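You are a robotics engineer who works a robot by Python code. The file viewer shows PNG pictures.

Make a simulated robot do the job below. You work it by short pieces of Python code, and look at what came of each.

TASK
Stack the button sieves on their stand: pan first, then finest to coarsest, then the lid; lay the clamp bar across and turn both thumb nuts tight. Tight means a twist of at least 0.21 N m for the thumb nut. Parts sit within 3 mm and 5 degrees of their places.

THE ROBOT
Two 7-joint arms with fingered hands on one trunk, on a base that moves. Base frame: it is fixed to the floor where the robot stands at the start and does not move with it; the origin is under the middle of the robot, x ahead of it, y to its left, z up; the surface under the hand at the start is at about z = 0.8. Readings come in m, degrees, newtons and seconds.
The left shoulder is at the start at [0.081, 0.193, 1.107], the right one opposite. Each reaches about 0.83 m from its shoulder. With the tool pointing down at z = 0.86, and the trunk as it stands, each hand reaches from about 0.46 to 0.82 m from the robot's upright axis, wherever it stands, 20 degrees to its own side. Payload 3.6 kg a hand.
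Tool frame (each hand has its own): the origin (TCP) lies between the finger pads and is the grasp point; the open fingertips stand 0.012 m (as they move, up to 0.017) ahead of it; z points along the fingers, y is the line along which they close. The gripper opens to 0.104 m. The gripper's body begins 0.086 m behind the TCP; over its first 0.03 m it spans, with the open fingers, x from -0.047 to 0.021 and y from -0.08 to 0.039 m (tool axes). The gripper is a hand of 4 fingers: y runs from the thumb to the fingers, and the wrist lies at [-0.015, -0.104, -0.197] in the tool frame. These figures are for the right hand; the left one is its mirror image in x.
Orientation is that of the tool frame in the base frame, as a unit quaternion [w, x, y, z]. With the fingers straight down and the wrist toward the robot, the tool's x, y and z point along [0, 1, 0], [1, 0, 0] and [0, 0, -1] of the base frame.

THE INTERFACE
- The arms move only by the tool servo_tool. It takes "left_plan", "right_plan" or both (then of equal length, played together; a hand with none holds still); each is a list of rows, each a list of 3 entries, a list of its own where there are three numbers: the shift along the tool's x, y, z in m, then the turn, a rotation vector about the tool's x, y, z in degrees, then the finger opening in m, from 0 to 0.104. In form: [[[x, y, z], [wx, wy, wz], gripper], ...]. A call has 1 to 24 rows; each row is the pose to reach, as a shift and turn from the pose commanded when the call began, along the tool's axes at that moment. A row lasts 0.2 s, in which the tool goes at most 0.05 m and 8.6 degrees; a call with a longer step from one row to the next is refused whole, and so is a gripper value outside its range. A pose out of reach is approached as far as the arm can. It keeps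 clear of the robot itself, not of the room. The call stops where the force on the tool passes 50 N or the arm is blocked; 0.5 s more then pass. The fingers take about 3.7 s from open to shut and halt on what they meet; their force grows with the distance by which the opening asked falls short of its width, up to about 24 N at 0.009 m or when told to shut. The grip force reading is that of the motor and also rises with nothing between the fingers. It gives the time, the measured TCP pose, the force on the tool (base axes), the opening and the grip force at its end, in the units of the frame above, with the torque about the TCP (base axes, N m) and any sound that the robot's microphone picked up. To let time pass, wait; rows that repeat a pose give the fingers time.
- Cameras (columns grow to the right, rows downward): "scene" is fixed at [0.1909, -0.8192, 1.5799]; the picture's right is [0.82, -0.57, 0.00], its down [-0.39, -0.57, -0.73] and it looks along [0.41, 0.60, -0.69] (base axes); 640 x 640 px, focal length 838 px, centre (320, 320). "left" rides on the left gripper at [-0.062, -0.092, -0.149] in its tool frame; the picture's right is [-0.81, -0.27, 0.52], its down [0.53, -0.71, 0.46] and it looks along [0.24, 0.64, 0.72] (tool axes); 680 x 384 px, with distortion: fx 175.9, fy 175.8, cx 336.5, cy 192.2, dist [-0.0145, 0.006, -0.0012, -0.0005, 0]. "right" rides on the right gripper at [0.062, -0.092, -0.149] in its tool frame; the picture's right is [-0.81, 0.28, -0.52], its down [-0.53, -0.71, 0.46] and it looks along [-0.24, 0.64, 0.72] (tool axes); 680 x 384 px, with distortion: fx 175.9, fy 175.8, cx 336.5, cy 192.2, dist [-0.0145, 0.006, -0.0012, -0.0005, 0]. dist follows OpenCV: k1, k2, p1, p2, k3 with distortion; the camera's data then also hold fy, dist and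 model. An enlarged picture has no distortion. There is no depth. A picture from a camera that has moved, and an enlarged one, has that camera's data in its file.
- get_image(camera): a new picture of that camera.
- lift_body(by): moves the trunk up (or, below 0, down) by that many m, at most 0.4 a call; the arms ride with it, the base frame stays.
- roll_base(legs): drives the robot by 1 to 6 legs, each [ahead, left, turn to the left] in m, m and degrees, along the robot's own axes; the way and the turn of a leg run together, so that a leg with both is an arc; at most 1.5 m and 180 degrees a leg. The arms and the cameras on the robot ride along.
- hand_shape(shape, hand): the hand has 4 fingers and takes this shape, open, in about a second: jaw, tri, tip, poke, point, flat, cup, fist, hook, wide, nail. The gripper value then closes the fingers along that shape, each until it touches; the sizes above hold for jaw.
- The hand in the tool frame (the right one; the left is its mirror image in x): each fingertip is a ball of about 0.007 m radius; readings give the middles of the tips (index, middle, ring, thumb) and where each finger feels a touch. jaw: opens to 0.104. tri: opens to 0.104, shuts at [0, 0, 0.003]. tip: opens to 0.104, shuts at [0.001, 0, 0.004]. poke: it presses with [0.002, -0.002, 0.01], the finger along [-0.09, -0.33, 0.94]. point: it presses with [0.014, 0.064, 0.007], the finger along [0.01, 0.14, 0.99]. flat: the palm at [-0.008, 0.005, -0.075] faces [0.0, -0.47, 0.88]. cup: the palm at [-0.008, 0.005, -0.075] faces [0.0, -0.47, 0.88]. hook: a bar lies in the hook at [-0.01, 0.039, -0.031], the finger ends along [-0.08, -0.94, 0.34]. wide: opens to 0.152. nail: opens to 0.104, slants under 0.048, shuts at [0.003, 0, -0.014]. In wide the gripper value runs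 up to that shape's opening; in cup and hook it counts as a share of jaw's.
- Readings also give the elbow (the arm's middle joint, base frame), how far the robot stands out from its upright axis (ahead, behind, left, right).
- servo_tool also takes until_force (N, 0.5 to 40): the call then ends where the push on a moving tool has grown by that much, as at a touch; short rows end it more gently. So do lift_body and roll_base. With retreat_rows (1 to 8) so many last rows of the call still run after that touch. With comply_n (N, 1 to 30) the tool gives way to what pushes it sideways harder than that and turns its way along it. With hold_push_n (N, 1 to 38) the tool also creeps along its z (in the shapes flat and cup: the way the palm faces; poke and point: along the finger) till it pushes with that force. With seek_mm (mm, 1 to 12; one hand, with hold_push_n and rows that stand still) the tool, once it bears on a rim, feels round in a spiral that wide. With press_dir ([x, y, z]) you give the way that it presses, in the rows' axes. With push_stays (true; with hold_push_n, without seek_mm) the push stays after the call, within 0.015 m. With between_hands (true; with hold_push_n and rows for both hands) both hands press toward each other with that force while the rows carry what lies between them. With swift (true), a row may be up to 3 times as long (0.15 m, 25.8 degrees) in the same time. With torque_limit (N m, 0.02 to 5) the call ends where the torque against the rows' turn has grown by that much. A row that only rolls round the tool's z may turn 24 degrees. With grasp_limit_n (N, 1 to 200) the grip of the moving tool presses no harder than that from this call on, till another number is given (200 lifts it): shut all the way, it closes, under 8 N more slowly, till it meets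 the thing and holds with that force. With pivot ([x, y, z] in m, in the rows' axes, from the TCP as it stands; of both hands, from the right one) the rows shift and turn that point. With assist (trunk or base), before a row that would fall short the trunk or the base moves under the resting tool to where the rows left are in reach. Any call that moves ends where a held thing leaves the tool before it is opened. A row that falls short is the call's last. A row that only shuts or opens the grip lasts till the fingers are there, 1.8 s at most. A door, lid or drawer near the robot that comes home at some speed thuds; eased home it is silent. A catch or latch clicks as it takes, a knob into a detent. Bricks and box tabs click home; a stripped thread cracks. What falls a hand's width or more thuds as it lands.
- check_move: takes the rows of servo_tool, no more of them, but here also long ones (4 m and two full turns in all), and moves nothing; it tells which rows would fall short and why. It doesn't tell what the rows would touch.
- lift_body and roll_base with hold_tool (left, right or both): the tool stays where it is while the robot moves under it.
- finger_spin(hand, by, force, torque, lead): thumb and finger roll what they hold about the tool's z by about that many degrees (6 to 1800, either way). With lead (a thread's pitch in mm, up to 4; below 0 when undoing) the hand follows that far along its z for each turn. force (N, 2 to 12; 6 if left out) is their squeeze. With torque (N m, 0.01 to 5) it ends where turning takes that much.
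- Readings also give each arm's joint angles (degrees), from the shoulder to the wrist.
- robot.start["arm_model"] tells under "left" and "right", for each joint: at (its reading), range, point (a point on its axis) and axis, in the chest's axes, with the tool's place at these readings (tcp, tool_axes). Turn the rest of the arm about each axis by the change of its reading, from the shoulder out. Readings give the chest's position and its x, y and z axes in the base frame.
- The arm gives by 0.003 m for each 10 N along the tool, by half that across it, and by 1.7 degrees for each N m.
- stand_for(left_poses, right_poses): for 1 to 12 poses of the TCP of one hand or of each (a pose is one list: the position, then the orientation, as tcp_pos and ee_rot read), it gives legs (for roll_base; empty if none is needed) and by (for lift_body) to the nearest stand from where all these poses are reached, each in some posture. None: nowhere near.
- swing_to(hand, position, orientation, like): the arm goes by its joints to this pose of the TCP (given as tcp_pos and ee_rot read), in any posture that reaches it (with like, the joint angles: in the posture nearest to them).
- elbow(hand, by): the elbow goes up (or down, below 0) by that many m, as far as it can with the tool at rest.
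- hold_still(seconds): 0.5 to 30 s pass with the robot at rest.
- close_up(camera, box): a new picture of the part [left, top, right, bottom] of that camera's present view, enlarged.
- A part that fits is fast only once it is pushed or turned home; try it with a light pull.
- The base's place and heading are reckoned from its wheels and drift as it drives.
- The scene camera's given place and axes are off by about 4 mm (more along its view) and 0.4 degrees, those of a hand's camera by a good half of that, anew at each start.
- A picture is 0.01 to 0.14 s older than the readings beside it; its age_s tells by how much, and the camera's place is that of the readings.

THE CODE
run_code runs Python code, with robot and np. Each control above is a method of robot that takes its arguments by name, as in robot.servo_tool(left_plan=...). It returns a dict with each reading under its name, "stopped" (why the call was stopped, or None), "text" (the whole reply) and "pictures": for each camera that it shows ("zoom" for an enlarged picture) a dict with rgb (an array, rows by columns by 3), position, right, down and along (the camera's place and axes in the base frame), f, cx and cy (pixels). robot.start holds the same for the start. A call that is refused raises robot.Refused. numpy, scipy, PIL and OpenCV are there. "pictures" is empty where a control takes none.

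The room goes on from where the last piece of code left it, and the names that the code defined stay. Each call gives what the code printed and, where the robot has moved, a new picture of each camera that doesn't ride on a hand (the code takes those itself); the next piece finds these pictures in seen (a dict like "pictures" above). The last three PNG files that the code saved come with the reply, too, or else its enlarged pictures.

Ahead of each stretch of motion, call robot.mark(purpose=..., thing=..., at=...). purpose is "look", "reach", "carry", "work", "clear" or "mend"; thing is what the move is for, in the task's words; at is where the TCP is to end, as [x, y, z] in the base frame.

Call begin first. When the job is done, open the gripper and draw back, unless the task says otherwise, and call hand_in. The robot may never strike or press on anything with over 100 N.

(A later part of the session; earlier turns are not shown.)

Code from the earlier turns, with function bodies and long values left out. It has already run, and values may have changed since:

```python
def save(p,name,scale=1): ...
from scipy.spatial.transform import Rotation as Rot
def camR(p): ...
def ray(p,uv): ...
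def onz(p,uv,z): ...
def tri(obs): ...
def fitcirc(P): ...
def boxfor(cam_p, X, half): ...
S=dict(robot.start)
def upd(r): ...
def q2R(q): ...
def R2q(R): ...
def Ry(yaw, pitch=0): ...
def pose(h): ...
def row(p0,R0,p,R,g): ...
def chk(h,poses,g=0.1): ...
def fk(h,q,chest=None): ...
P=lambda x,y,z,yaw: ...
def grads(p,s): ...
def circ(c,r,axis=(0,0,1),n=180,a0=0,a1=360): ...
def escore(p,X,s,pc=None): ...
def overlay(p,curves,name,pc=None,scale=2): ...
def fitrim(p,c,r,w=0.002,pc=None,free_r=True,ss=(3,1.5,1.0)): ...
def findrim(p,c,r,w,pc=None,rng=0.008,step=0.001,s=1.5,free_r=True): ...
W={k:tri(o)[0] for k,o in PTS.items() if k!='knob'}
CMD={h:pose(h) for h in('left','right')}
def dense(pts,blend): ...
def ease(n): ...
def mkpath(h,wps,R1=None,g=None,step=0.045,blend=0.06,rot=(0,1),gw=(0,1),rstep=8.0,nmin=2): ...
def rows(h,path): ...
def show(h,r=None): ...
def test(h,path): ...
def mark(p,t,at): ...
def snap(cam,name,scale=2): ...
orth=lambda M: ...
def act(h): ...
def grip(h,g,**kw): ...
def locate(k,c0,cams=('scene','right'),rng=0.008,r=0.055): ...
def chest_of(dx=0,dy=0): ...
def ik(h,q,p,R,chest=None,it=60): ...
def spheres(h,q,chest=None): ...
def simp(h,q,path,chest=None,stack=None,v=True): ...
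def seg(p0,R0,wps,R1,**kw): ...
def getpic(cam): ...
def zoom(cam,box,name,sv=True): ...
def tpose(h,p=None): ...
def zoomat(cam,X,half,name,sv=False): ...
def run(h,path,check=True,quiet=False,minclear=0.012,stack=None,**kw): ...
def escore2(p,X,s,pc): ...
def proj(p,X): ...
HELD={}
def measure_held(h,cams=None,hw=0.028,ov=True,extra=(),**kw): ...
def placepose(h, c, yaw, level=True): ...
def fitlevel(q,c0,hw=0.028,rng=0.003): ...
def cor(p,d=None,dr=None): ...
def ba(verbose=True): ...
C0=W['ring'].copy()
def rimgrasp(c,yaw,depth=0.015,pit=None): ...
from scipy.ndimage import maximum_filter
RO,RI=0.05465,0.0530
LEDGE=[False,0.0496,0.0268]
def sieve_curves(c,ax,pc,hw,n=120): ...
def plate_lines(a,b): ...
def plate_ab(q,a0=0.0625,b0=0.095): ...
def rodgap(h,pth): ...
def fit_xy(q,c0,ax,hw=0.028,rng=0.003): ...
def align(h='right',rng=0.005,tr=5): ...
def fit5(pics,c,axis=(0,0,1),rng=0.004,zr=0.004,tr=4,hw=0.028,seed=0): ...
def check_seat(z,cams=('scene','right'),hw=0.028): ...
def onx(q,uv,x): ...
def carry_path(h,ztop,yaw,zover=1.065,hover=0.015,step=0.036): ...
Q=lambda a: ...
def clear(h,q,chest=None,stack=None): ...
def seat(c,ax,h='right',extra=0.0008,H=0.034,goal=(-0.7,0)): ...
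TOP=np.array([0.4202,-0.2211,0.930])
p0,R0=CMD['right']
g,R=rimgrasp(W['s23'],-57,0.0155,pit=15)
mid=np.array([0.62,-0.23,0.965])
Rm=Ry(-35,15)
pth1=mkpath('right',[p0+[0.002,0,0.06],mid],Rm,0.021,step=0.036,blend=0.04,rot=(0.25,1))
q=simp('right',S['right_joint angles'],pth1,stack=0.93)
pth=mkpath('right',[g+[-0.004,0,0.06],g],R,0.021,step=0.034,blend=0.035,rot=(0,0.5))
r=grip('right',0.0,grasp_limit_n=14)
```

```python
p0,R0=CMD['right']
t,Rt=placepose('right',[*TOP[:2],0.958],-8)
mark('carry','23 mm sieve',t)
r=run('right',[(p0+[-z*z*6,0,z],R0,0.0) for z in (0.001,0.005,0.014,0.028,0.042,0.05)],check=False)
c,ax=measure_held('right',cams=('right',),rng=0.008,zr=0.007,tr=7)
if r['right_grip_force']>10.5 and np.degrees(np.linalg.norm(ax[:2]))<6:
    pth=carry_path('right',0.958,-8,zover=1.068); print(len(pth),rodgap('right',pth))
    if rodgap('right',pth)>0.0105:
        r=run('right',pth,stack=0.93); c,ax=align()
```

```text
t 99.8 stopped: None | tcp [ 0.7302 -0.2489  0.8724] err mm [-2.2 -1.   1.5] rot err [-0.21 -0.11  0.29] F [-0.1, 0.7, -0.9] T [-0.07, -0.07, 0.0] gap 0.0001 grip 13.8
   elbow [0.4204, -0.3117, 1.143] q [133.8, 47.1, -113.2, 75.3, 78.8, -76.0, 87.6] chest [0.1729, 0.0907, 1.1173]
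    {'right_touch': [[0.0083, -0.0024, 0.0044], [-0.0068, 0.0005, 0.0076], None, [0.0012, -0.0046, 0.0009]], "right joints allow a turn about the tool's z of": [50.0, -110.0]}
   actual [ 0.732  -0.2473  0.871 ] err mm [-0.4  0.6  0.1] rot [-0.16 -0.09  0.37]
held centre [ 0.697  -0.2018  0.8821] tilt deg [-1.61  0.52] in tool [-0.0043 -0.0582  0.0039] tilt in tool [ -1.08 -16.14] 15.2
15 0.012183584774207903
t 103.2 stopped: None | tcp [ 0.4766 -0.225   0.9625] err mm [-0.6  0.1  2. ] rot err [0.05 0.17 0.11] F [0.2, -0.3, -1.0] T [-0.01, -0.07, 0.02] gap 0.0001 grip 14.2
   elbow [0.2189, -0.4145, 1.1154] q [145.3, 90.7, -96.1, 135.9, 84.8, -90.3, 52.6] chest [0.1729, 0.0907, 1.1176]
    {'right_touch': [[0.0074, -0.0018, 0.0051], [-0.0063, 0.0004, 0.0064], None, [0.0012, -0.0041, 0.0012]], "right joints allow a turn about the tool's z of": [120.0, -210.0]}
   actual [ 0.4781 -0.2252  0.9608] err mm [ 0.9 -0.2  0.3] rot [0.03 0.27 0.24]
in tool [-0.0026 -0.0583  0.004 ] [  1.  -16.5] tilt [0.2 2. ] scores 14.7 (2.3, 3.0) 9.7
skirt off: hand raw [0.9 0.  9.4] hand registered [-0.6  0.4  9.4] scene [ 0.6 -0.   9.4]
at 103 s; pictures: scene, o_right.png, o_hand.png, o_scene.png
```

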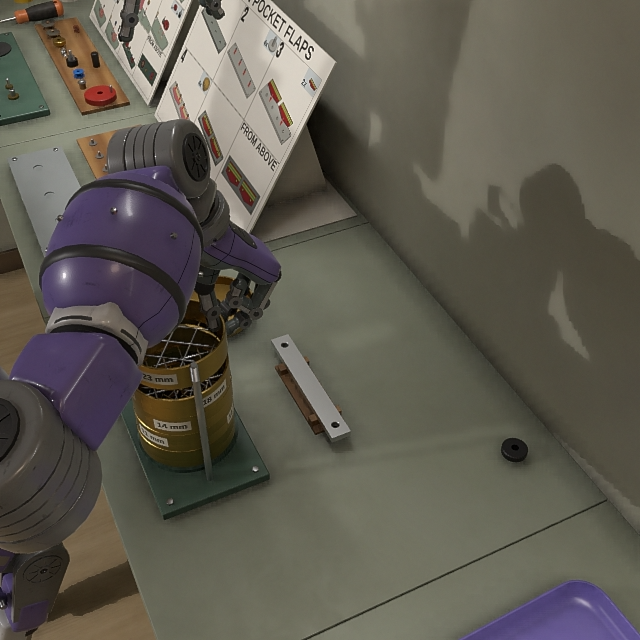

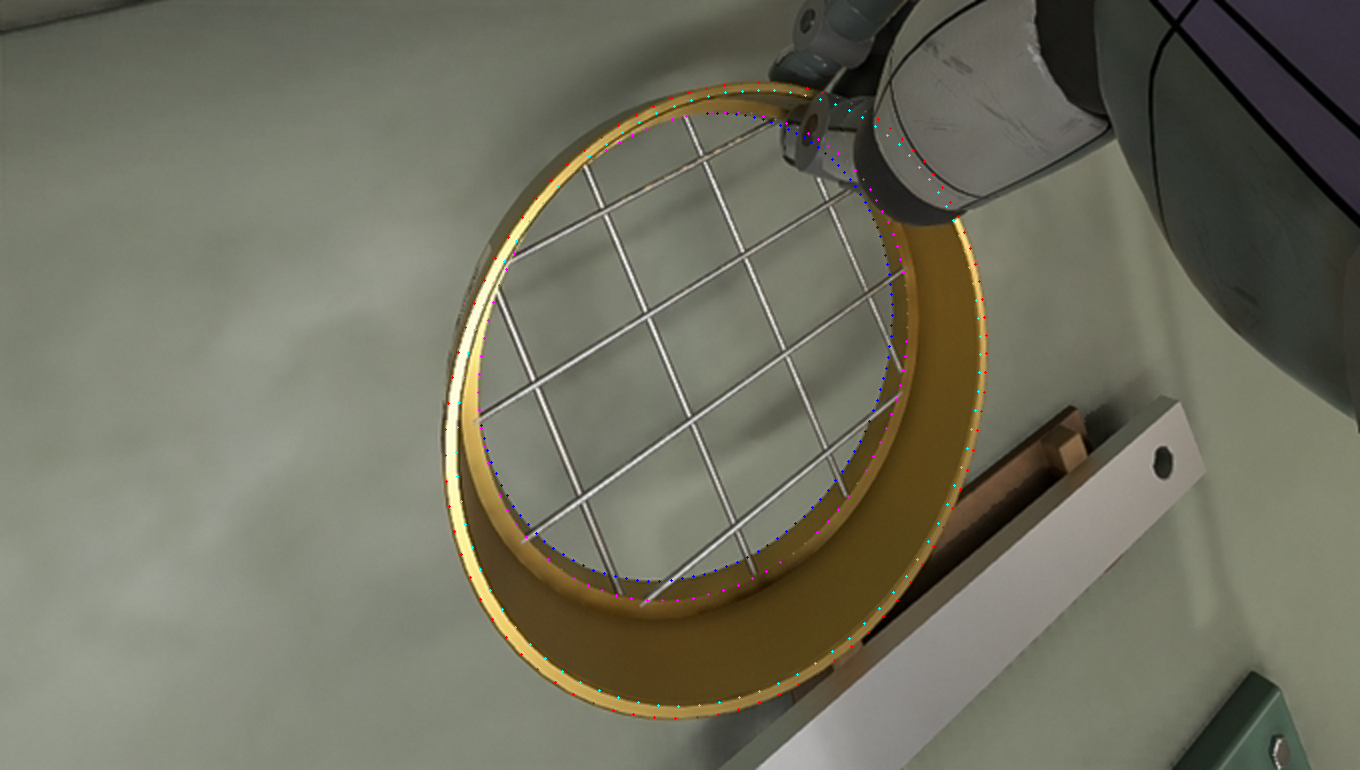

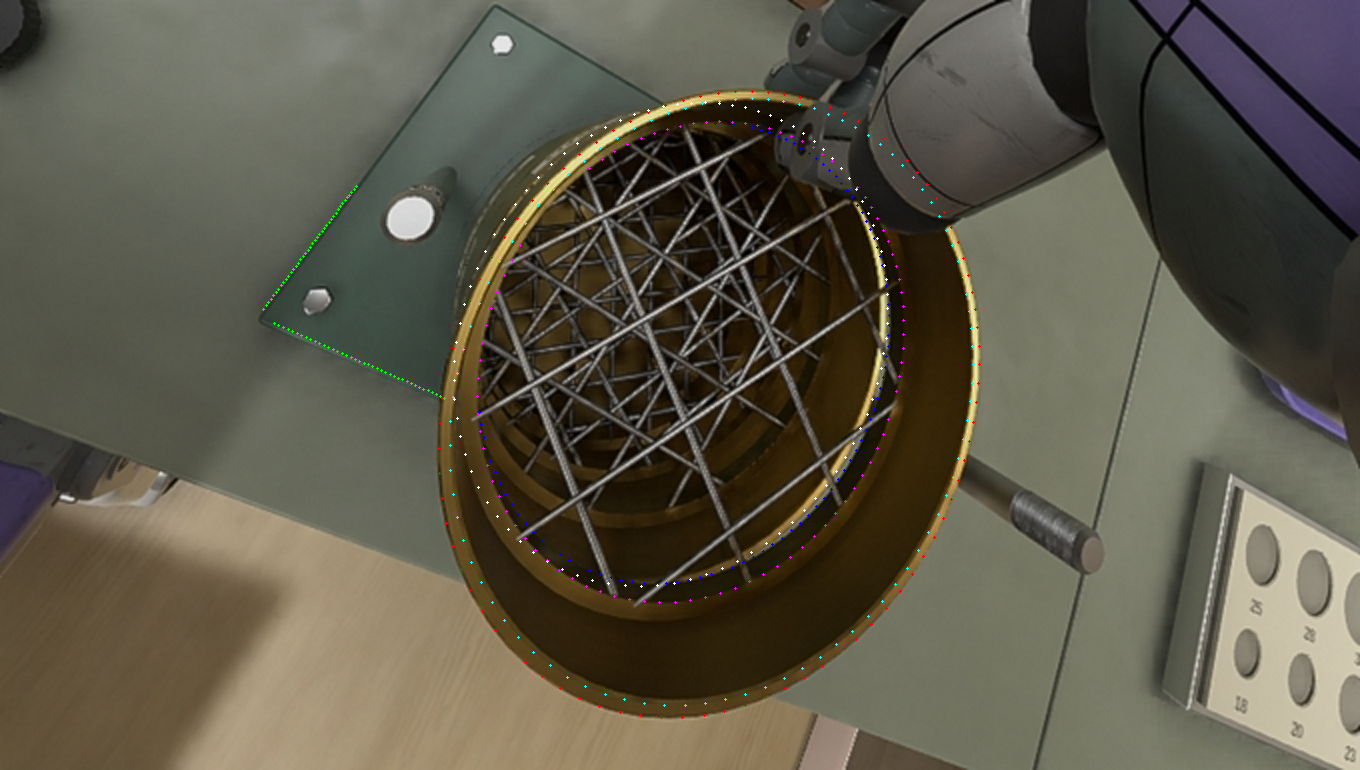

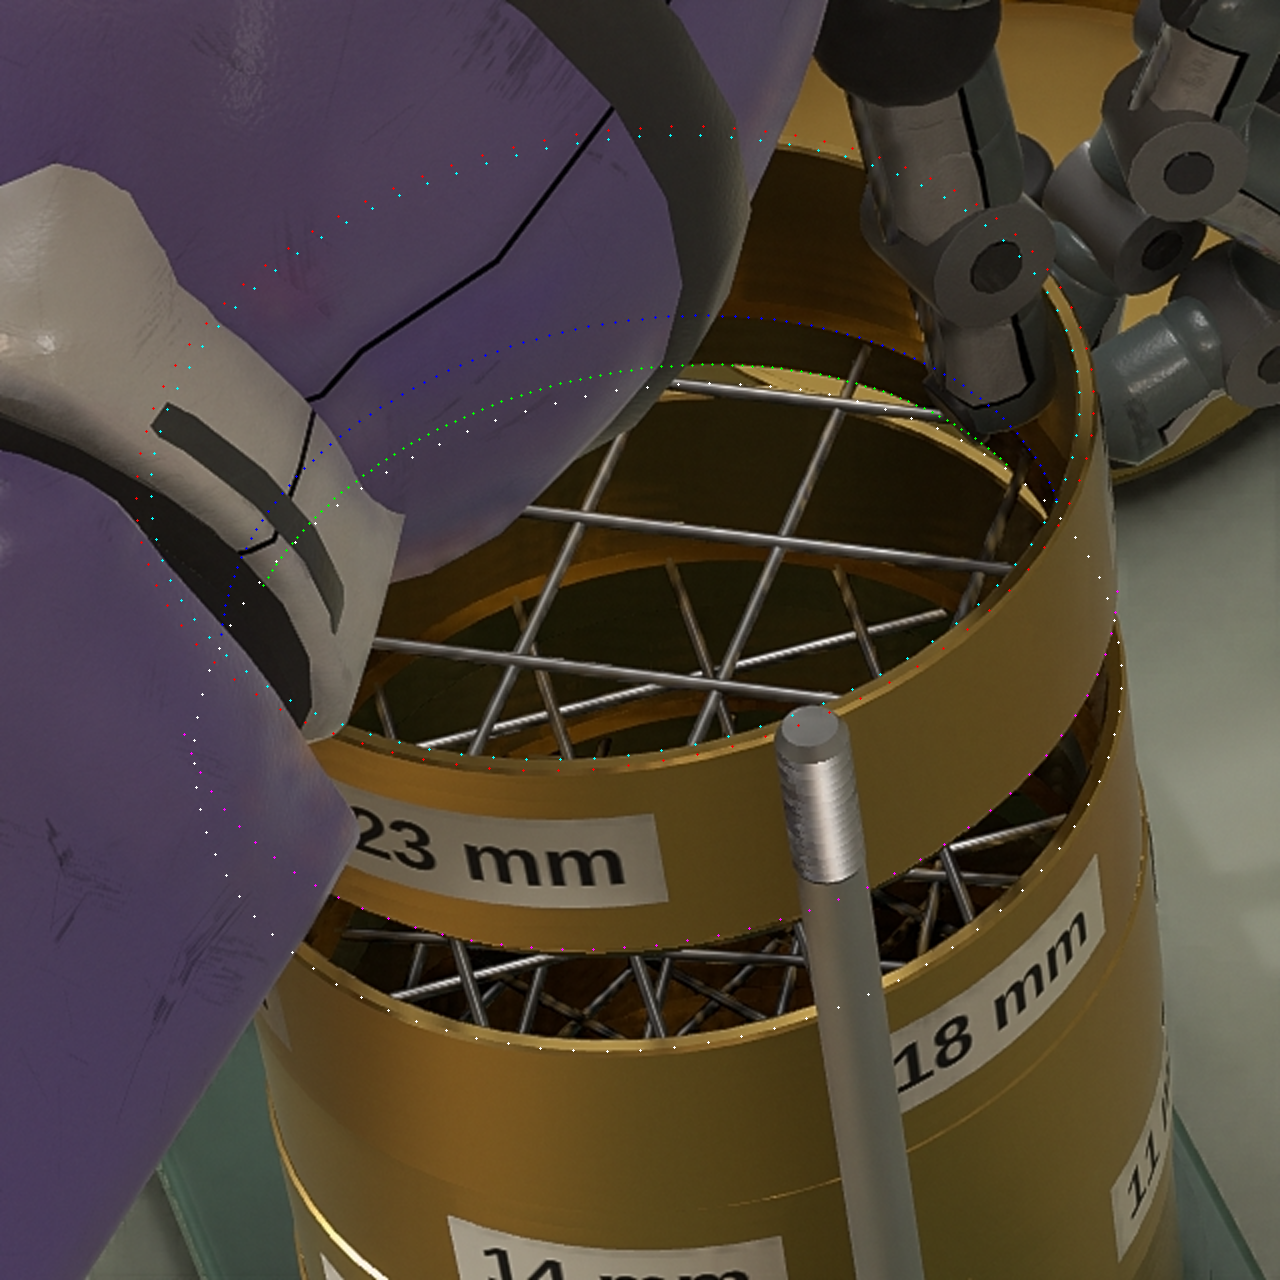

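```python
r=seat(c+[0.0005,-0.0002,0],ax,extra=0.0015); c,ax=align()
```

```text
t 104.7 stopped: None | tcp [ 0.4752 -0.2252  0.9456] err mm [-1.2  0.5  1.4] rot err [-0.11  0.09  0.18] F [0.6, -0.2, 1.2] T [0.0, -0.08, 0.06] gap 0.0001 grip 13.7
   elbow [0.2052, -0.417, 1.1087] q [143.2, 93.3, -97.3, 136.8, 82.8, -86.4, 51.9] chest [0.1729, 0.0908, 1.1176]
    {'right_touch': [[0.0081, -0.0016, 0.0053], [-0.0055, 0.0013, 0.0069], None, [0.001, -0.0039, 0.001]], "right joints allow a turn about the tool's z of": [120.0, -210.0]}
   actual [ 0.4774 -0.226   0.9451] err mm [ 1.  -0.3  0.9] rot [-0.07  0.09  0.23]
in tool [-0.0029 -0.0582  0.0032] [  0.5 -15.7] tilt [-0.  -0.3] scores 13.8 (2.5, 3.1) 8.2
skirt off: hand raw [ 0.4 -0.2 -6.3] hand registered [-1.5  0.4 -6.3] scene [-0.1  0.6 -6.3]
at 105 s; pictures: scene, o_hand.png, o_scene.png
```

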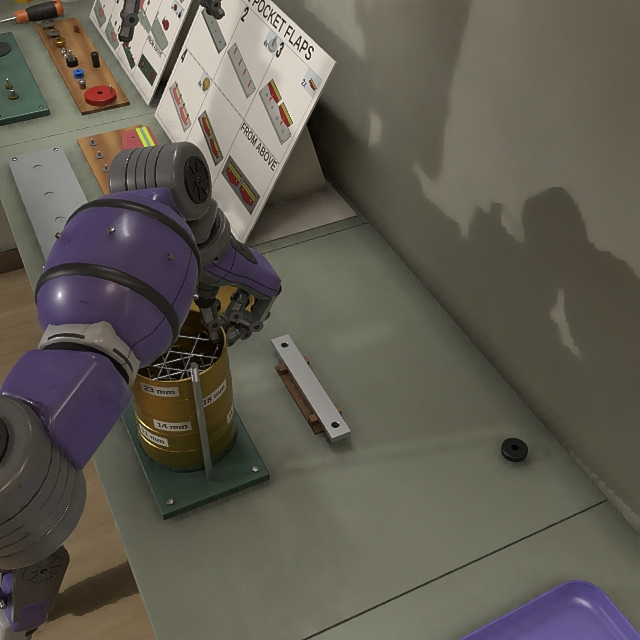

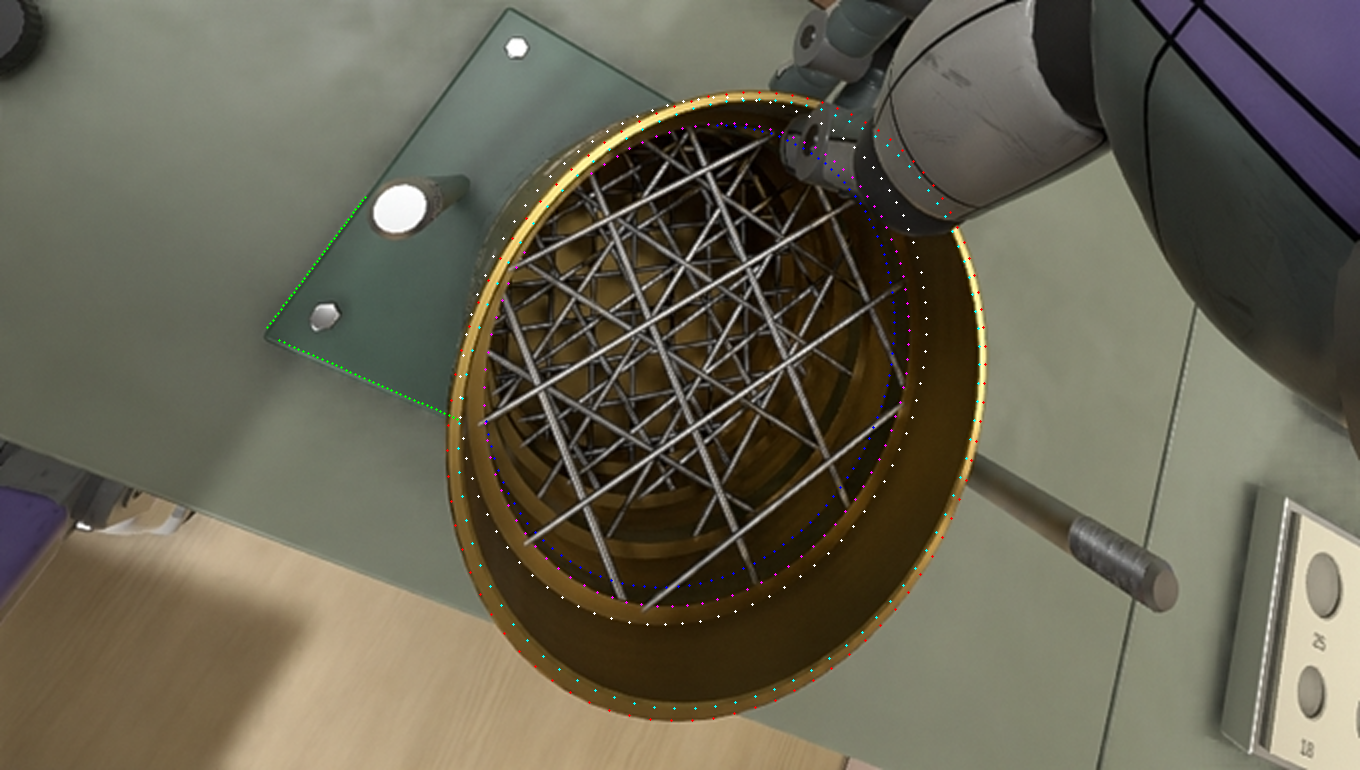

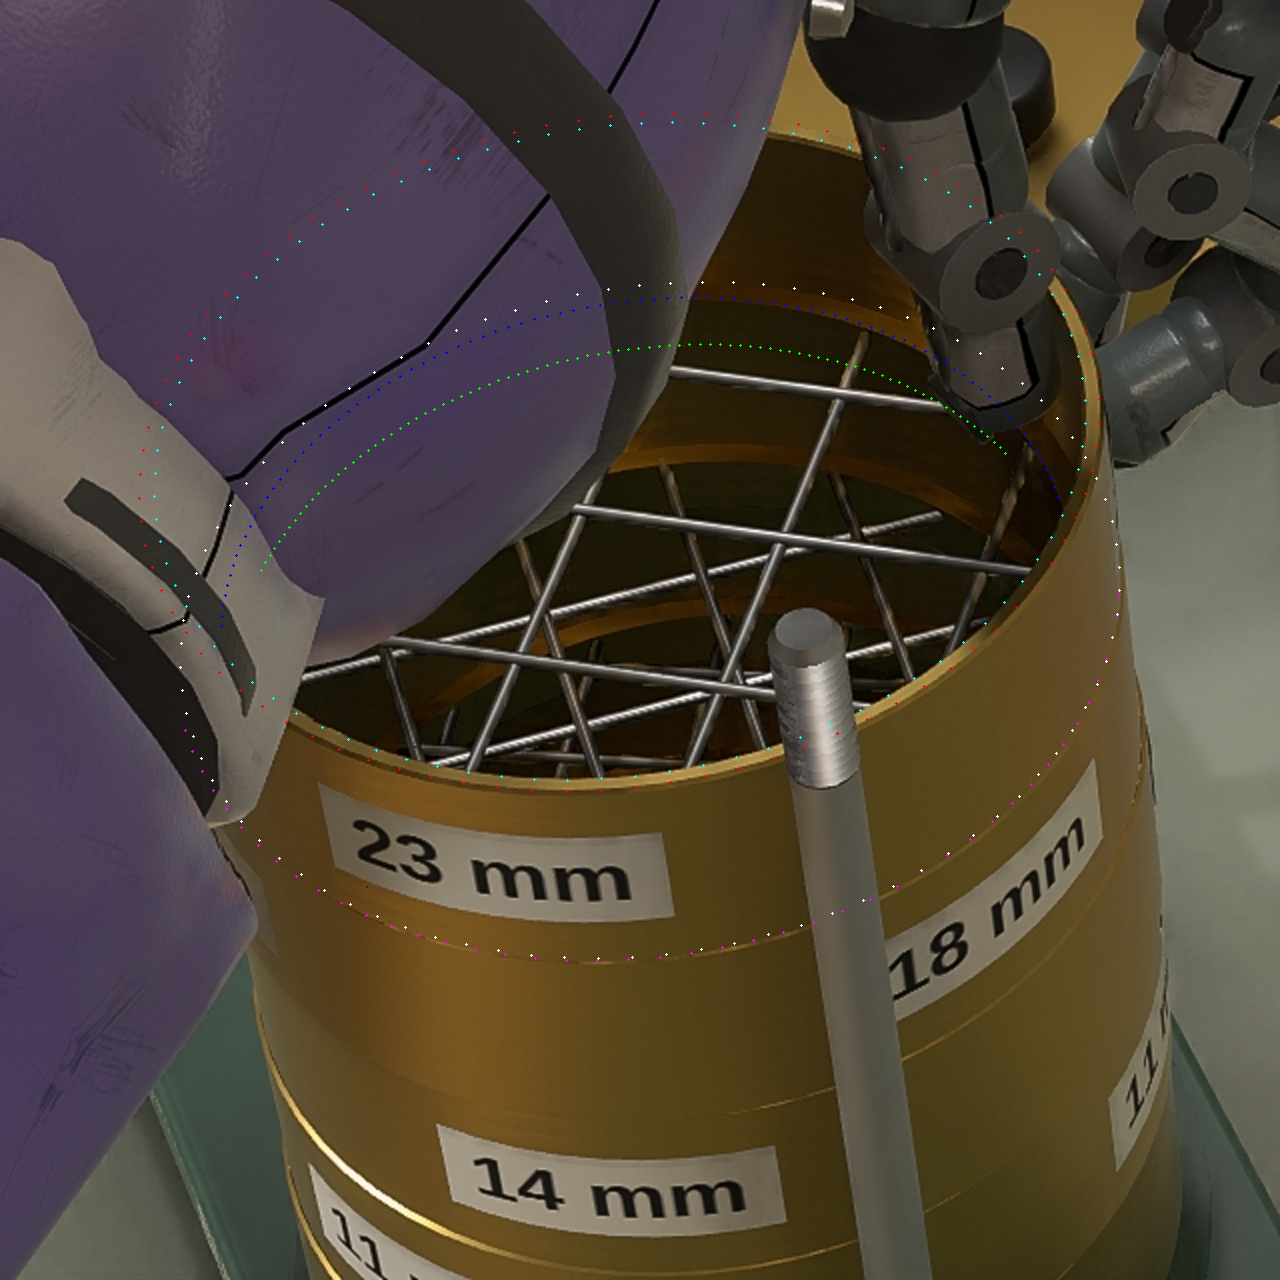

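```python
mark('clear','23 mm sieve',CMD['right'][0]+[0,0,0.05])
r=grip('right',0.024)
o=check_seat(0.958)
TOP=np.r_[((o[0]+o[1])/2)[:2],0.958]; print(TOP)
p0,R0=CMD['right']
BAR=(W['holeL']+W['holeR'])/2; byaw=-np.degrees(np.arctan2(*(W['holeL']-W['holeR'])[:2])); print(BAR,byaw)
park=np.array([0.54,-0.41,0.88]); Rk=Ry(60,0)
q=simp('right',S['right_joint angles'],seg(p0,R0,[p0+[0.004,0,0.05],[0.53,-0.30,0.98],park],Rk,rot=(0.2,1)),stack=0.958)
Rb=Ry(byaw+180,0); hb=BAR+[0,0,0.07]
q=simp('right',q,seg(park,Rk,[hb],Rb),stack=0.974)
for dj in(0,15,30):
    q2,e=ik('right',q+np.array([1,0,-1,0,0,0,0])*dj,hb,Rb); print(dj,q2.round(),e)
    q2=simp('right',q2,seg(hb,Rb,[BAR],Rb),stack=0.974)
    q2=simp('right',q2,seg(BAR,Rb,[np.r_[BAR[:2],1.025],np.r_[C0[:2],1.025]],Rb),stack=0.974)
    q2=simp('right',q2,seg(np.r_[C0[:2],1.025],Rb,[np.r_[C0[:2],0.98]],Rb),stack=0.974)
```

```text
t 106.1 stopped: None | tcp [ 0.4764 -0.2249  0.9457] err mm [-0.   0.8  1.5] rot err [-0.03  0.18  0.09] F [0.8, 0.0, 0.6] T [0.0, -0.01, -0.04] gap 0.0239 grip 0.1
   elbow [0.2052, -0.417, 1.1087] q [143.0, 93.3, -97.4, 136.8, 82.7, -86.2, 51.9] chest [0.1729, 0.0907, 1.1176]
    {'left_mean force': [0.1, 0.03, -0.02], 'right_mean force': [0.6, 0.24, 0.78], "right joints allow a turn about the tool's z of": [120.0, -210.0]}
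   actual [ 0.4762 -0.226   0.9455] err mm [-0.2 -0.3  1.3] rot [-0.08  0.19  0.16]
scene free [-1.4 -1.4  1.4] [0.1 0. ] 8.85 | level [-0.9 -0.1  0. ] 8.94
right free [-1.2 -0.2  1.2] [-0.3 -0. ] 13.19 | level [-1.  -0.5  0. ] 11.85
[ 0.4193 -0.2214  0.958 ]
[ 0.573  -0.2459  0.8235] -8.980558844949421
   end [ 0.54 -0.41  0.88] q [ 137.   89. -111.   75.  129.  -75.  -80.] elbow [ 0.229 -0.413  1.106] min clear 0.055 max err 0.0001
   end [ 0.573 -0.246  0.893] q [ 133.   52. -111.   76.  119. -111. -147.] elbow [ 0.405 -0.329  1.138] min clear 0.075 max err 0.0002
0 [ 133.   52. -111.   76.  119. -111. -147.] 7.594987494580629e-06
   end [ 0.573 -0.246  0.823] q [ 126.   50. -113.   73.  117. -104. -150.] elbow [ 0.413 -0.323  1.109] min clear 0.047 max err 0.0002
   end [ 0.42  -0.222  1.025] q [ 170.   70. -125.  115.  139. -115. -121.] elbow [ 0.292 -0.386  1.191] min clear 0.046 max err 0.0091
   end [ 0.42  -0.222  0.98 ] q [ 166.   72. -127.  117.  133. -112. -124.] elbow [ 0.29  -0.391  1.176] min clear 0.032 max err 0.0
15 [ 141.   49. -124.   76.  125. -106. -150.] 4.445939570233202e-05
   end [ 0.573 -0.246  0.823] q [ 133.   48. -125.   73.  123.  -99. -153.] elbow [ 0.419 -0.315  1.131] min clear 0.068 max err 0.0002
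   end [ 0.42  -0.222  1.025] q [ 170.   70. -125.  115.  139. -115. -121.] elbow [ 0.292 -0.386  1.191] min clear 0.046 max err 0.0091
   end [ 0.42  -0.222  0.98 ] q [ 166.   72. -127.  117.  133. -112. -124.] elbow [ 0.29  -0.391  1.176] min clear 0.032 max err 0.0
30 [ 146.   46. -135.   76.  131. -102. -153.] 8.744698336835346e-05
   end [ 0.573 -0.246  0.823] q [ 138.   44. -136.   73.  129.  -95. -156.] elbow [ 0.426 -0.304  1.15 ] min clear 0.087 max err 0.0002
   end [ 0.42  -0.222  1.025] q [ 170.   70. -125.  115.  139. -115. -121.] elbow [ 0.292 -0.386  1.191] min clear 0.046 max err 0.0091
   end [ 0.42  -0.222  0.98 ] q [ 166.   72. -127.  117.  133. -112. -124.] elbow [ 0.29  -0.391  1.176] min clear 0.032 max err 0.0
at 106 s; pictures: scene, o_scene.png, o_right.png
```

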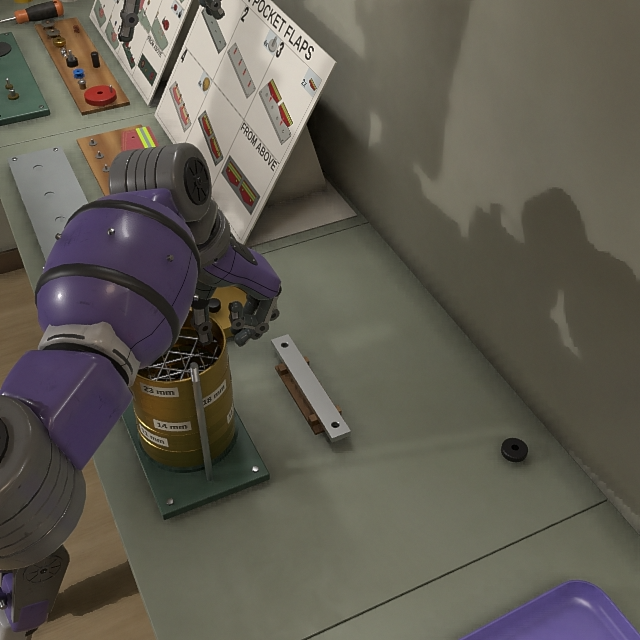

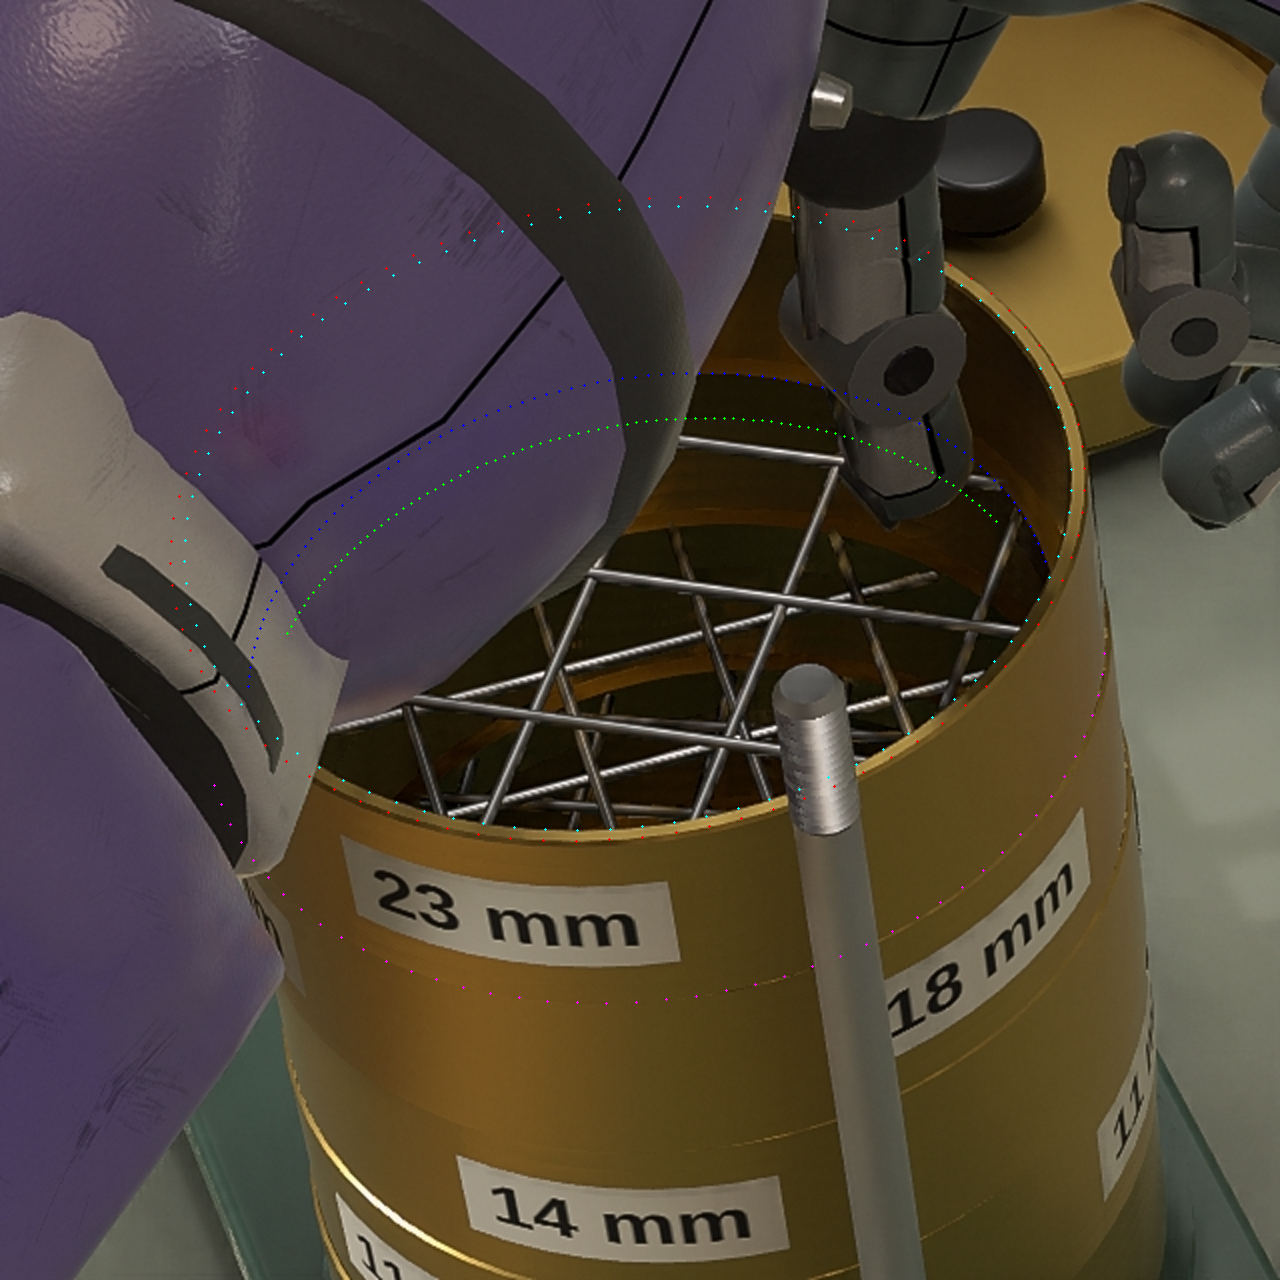

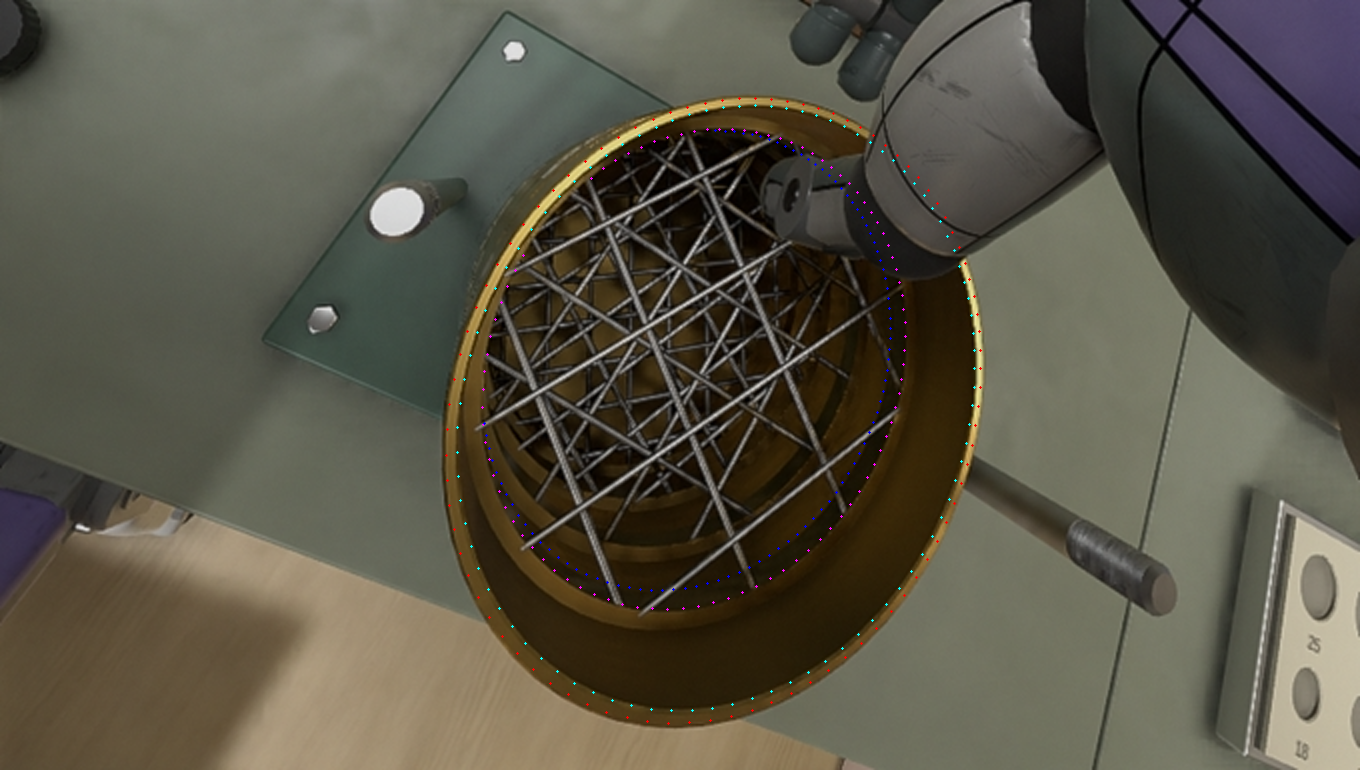

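```python
p0,R0=CMD['right']
r=run('right',mkpath('right',[p0+[0.001,0,0.032]],step=0.02),stack=0.958)
pl0=tpose('left'); pr0=tpose('right')
mark('reach','clamp bar',p0+[0,0,0.092])
r=upd(robot.lift_body(by=0.06)); print(r['stopped'],S['chest position'],S['chest axes'],S['right_joint angles'],S['left_joint angles'],S['robot x, y, heading'])
for h,pp in(('left',pl0),('right',pr0)):
    pn=tpose(h); print(h,pn[0]-pp[0],Rot.from_matrix(pn[1]@pp[1].T).as_rotvec(degrees=True)); CMD[h]=pn
```

```text
t 107.0 stopped: None | tcp [ 0.4772 -0.2252  0.9765] err mm [-0.2  0.5  0.3] rot err [0.04 0.09 0.08] F [-0.4, -0.2, -0.5] T [0.0, -0.01, -0.02] gap 0.0242 grip 0.0
   elbow [0.2155, -0.4151, 1.1125] q [145.4, 91.5, -92.9, 134.9, 87.6, -90.8, 51.4] chest [0.1729, 0.0907, 1.1176]
    {"right joints allow a turn about the tool's z of": [130.0, -210.0]}
   actual [ 0.4771 -0.2262  0.9763] err mm [-0.3 -0.5  0.1] rot [-0.03  0.17  0.26]
None [0.1639, 0.0885, 1.1753] [[0.8804, 0.0052, -0.4743], [-0.0058, 1.0, 0.0001], [0.4743, 0.0027, 0.8804]] [138.6, 89.8, -90.5, 133.0, 87.4, -90.4, 51.4] [133.2, 12.9, -60.4, 96.6, 69.3, -115.2, 73.4] [0.1095, 0.0878, 0.3]
left [ 0.0012 -0.0002  0.0591] [0.0065 0.0695 0.0649]
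right [0.0009 0.0022 0.0592] [ 0.1524 -0.0668 -0.0893]
at 108 s; pictures: scene
```

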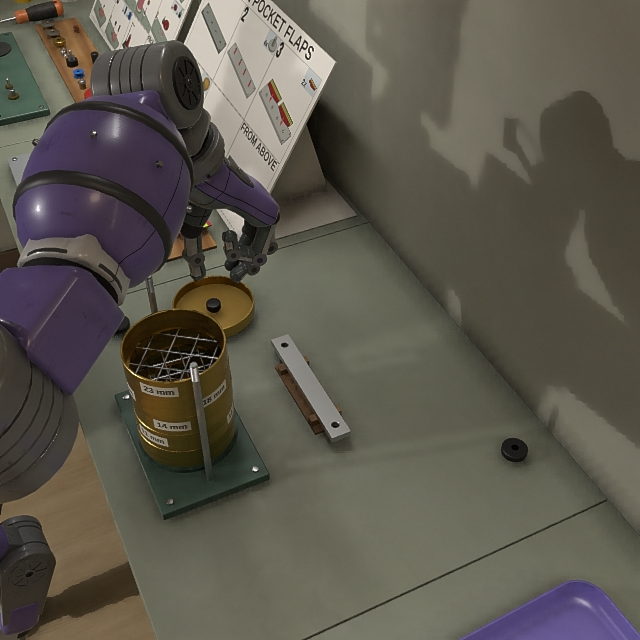

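```python
a=zoomat('scene',W['lid'],0.062,'zLid3'); b=zoomat('left',W['lid'],0.062,'lLid3'); c_=zoomat('right',W['lid'],0.062,'rLid3')
LEDGE[0]=False
for q in(a,b,c_):
    c,_,sc=fitlevel(q,np.r_[W['lid'][:2],0.822],hw=0); pc=cor(q); print(q['cam'],c,sc)
    rs=np.arange(0.006,0.011,0.0002); zs=np.arange(0.804,0.825,0.0003)
    M=np.array([[escore2(q,circ(np.r_[c[:2],z],r_,n=60),0.8,pc) for r_ in rs] for z in zs]); I=np.argwhere(M==maximum_filter(M,5))
    print('  knob',sorted([(round(float(M[i,j]),2),round(float(rs[j]*1000),1),round(float(zs[i]*1000),1)) for i,j in I],reverse=True)[:4])
    d=pc['position']-c; az=np.degrees(np.arctan2(d[1],d[0])); zs=np.arange(0.802,0.816,0.0002)
    print('  floor',zs[np.argmax([escore2(q,circ(np.r_[c[:2],z],0.0526,n=60,a0=az+120,a1=az+240),0.8,pc) for z in zs])],'wall',zs[np.argmax([escore2(q,circ(np.r_[c[:2],z],0.055,n=60,a0=az-10,a1=az+60),0.8,pc) for z in zs])])
    overlay(q,[circ(c,RO,n=60),circ(np.r_[c[:2],0.820],0.008,n=30),circ(np.r_[c[:2],0.810],0.009,n=30)],'o_%s.png'%q['cam'],pc=pc)
```

```text
scene [ 0.5501 -0.0508  0.822 ] 4.582156506894211
  knob [(3.8, 9.6, 820.5), (2.45, 10.0, 812.1), (2.13, 8.6, 805.5), (2.05, 9.8, 807.0)]
  floor 0.8079999999999994 wall 0.8059999999999996
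left [ 0.5513 -0.0519  0.822 ] 12.002804215399976
  knob [(6.95, 10.0, 817.2), (3.55, 8.6, 820.5), (1.02, 6.0, 819.3)]
  floor 0.8079999999999994 wall 0.8157999999999985
right [ 0.5504 -0.0494  0.822 ] 11.97505283026706
  knob [(5.44, 10.0, 819.6), (3.54, 10.2, 813.0), (0.95, 6.0, 823.2), (0.94, 6.6, 821.1)]
  floor 0.8081999999999994 wall 0.8061999999999996
at 108 s; pictures: o_scene.png, o_left.png, o_right.png
```

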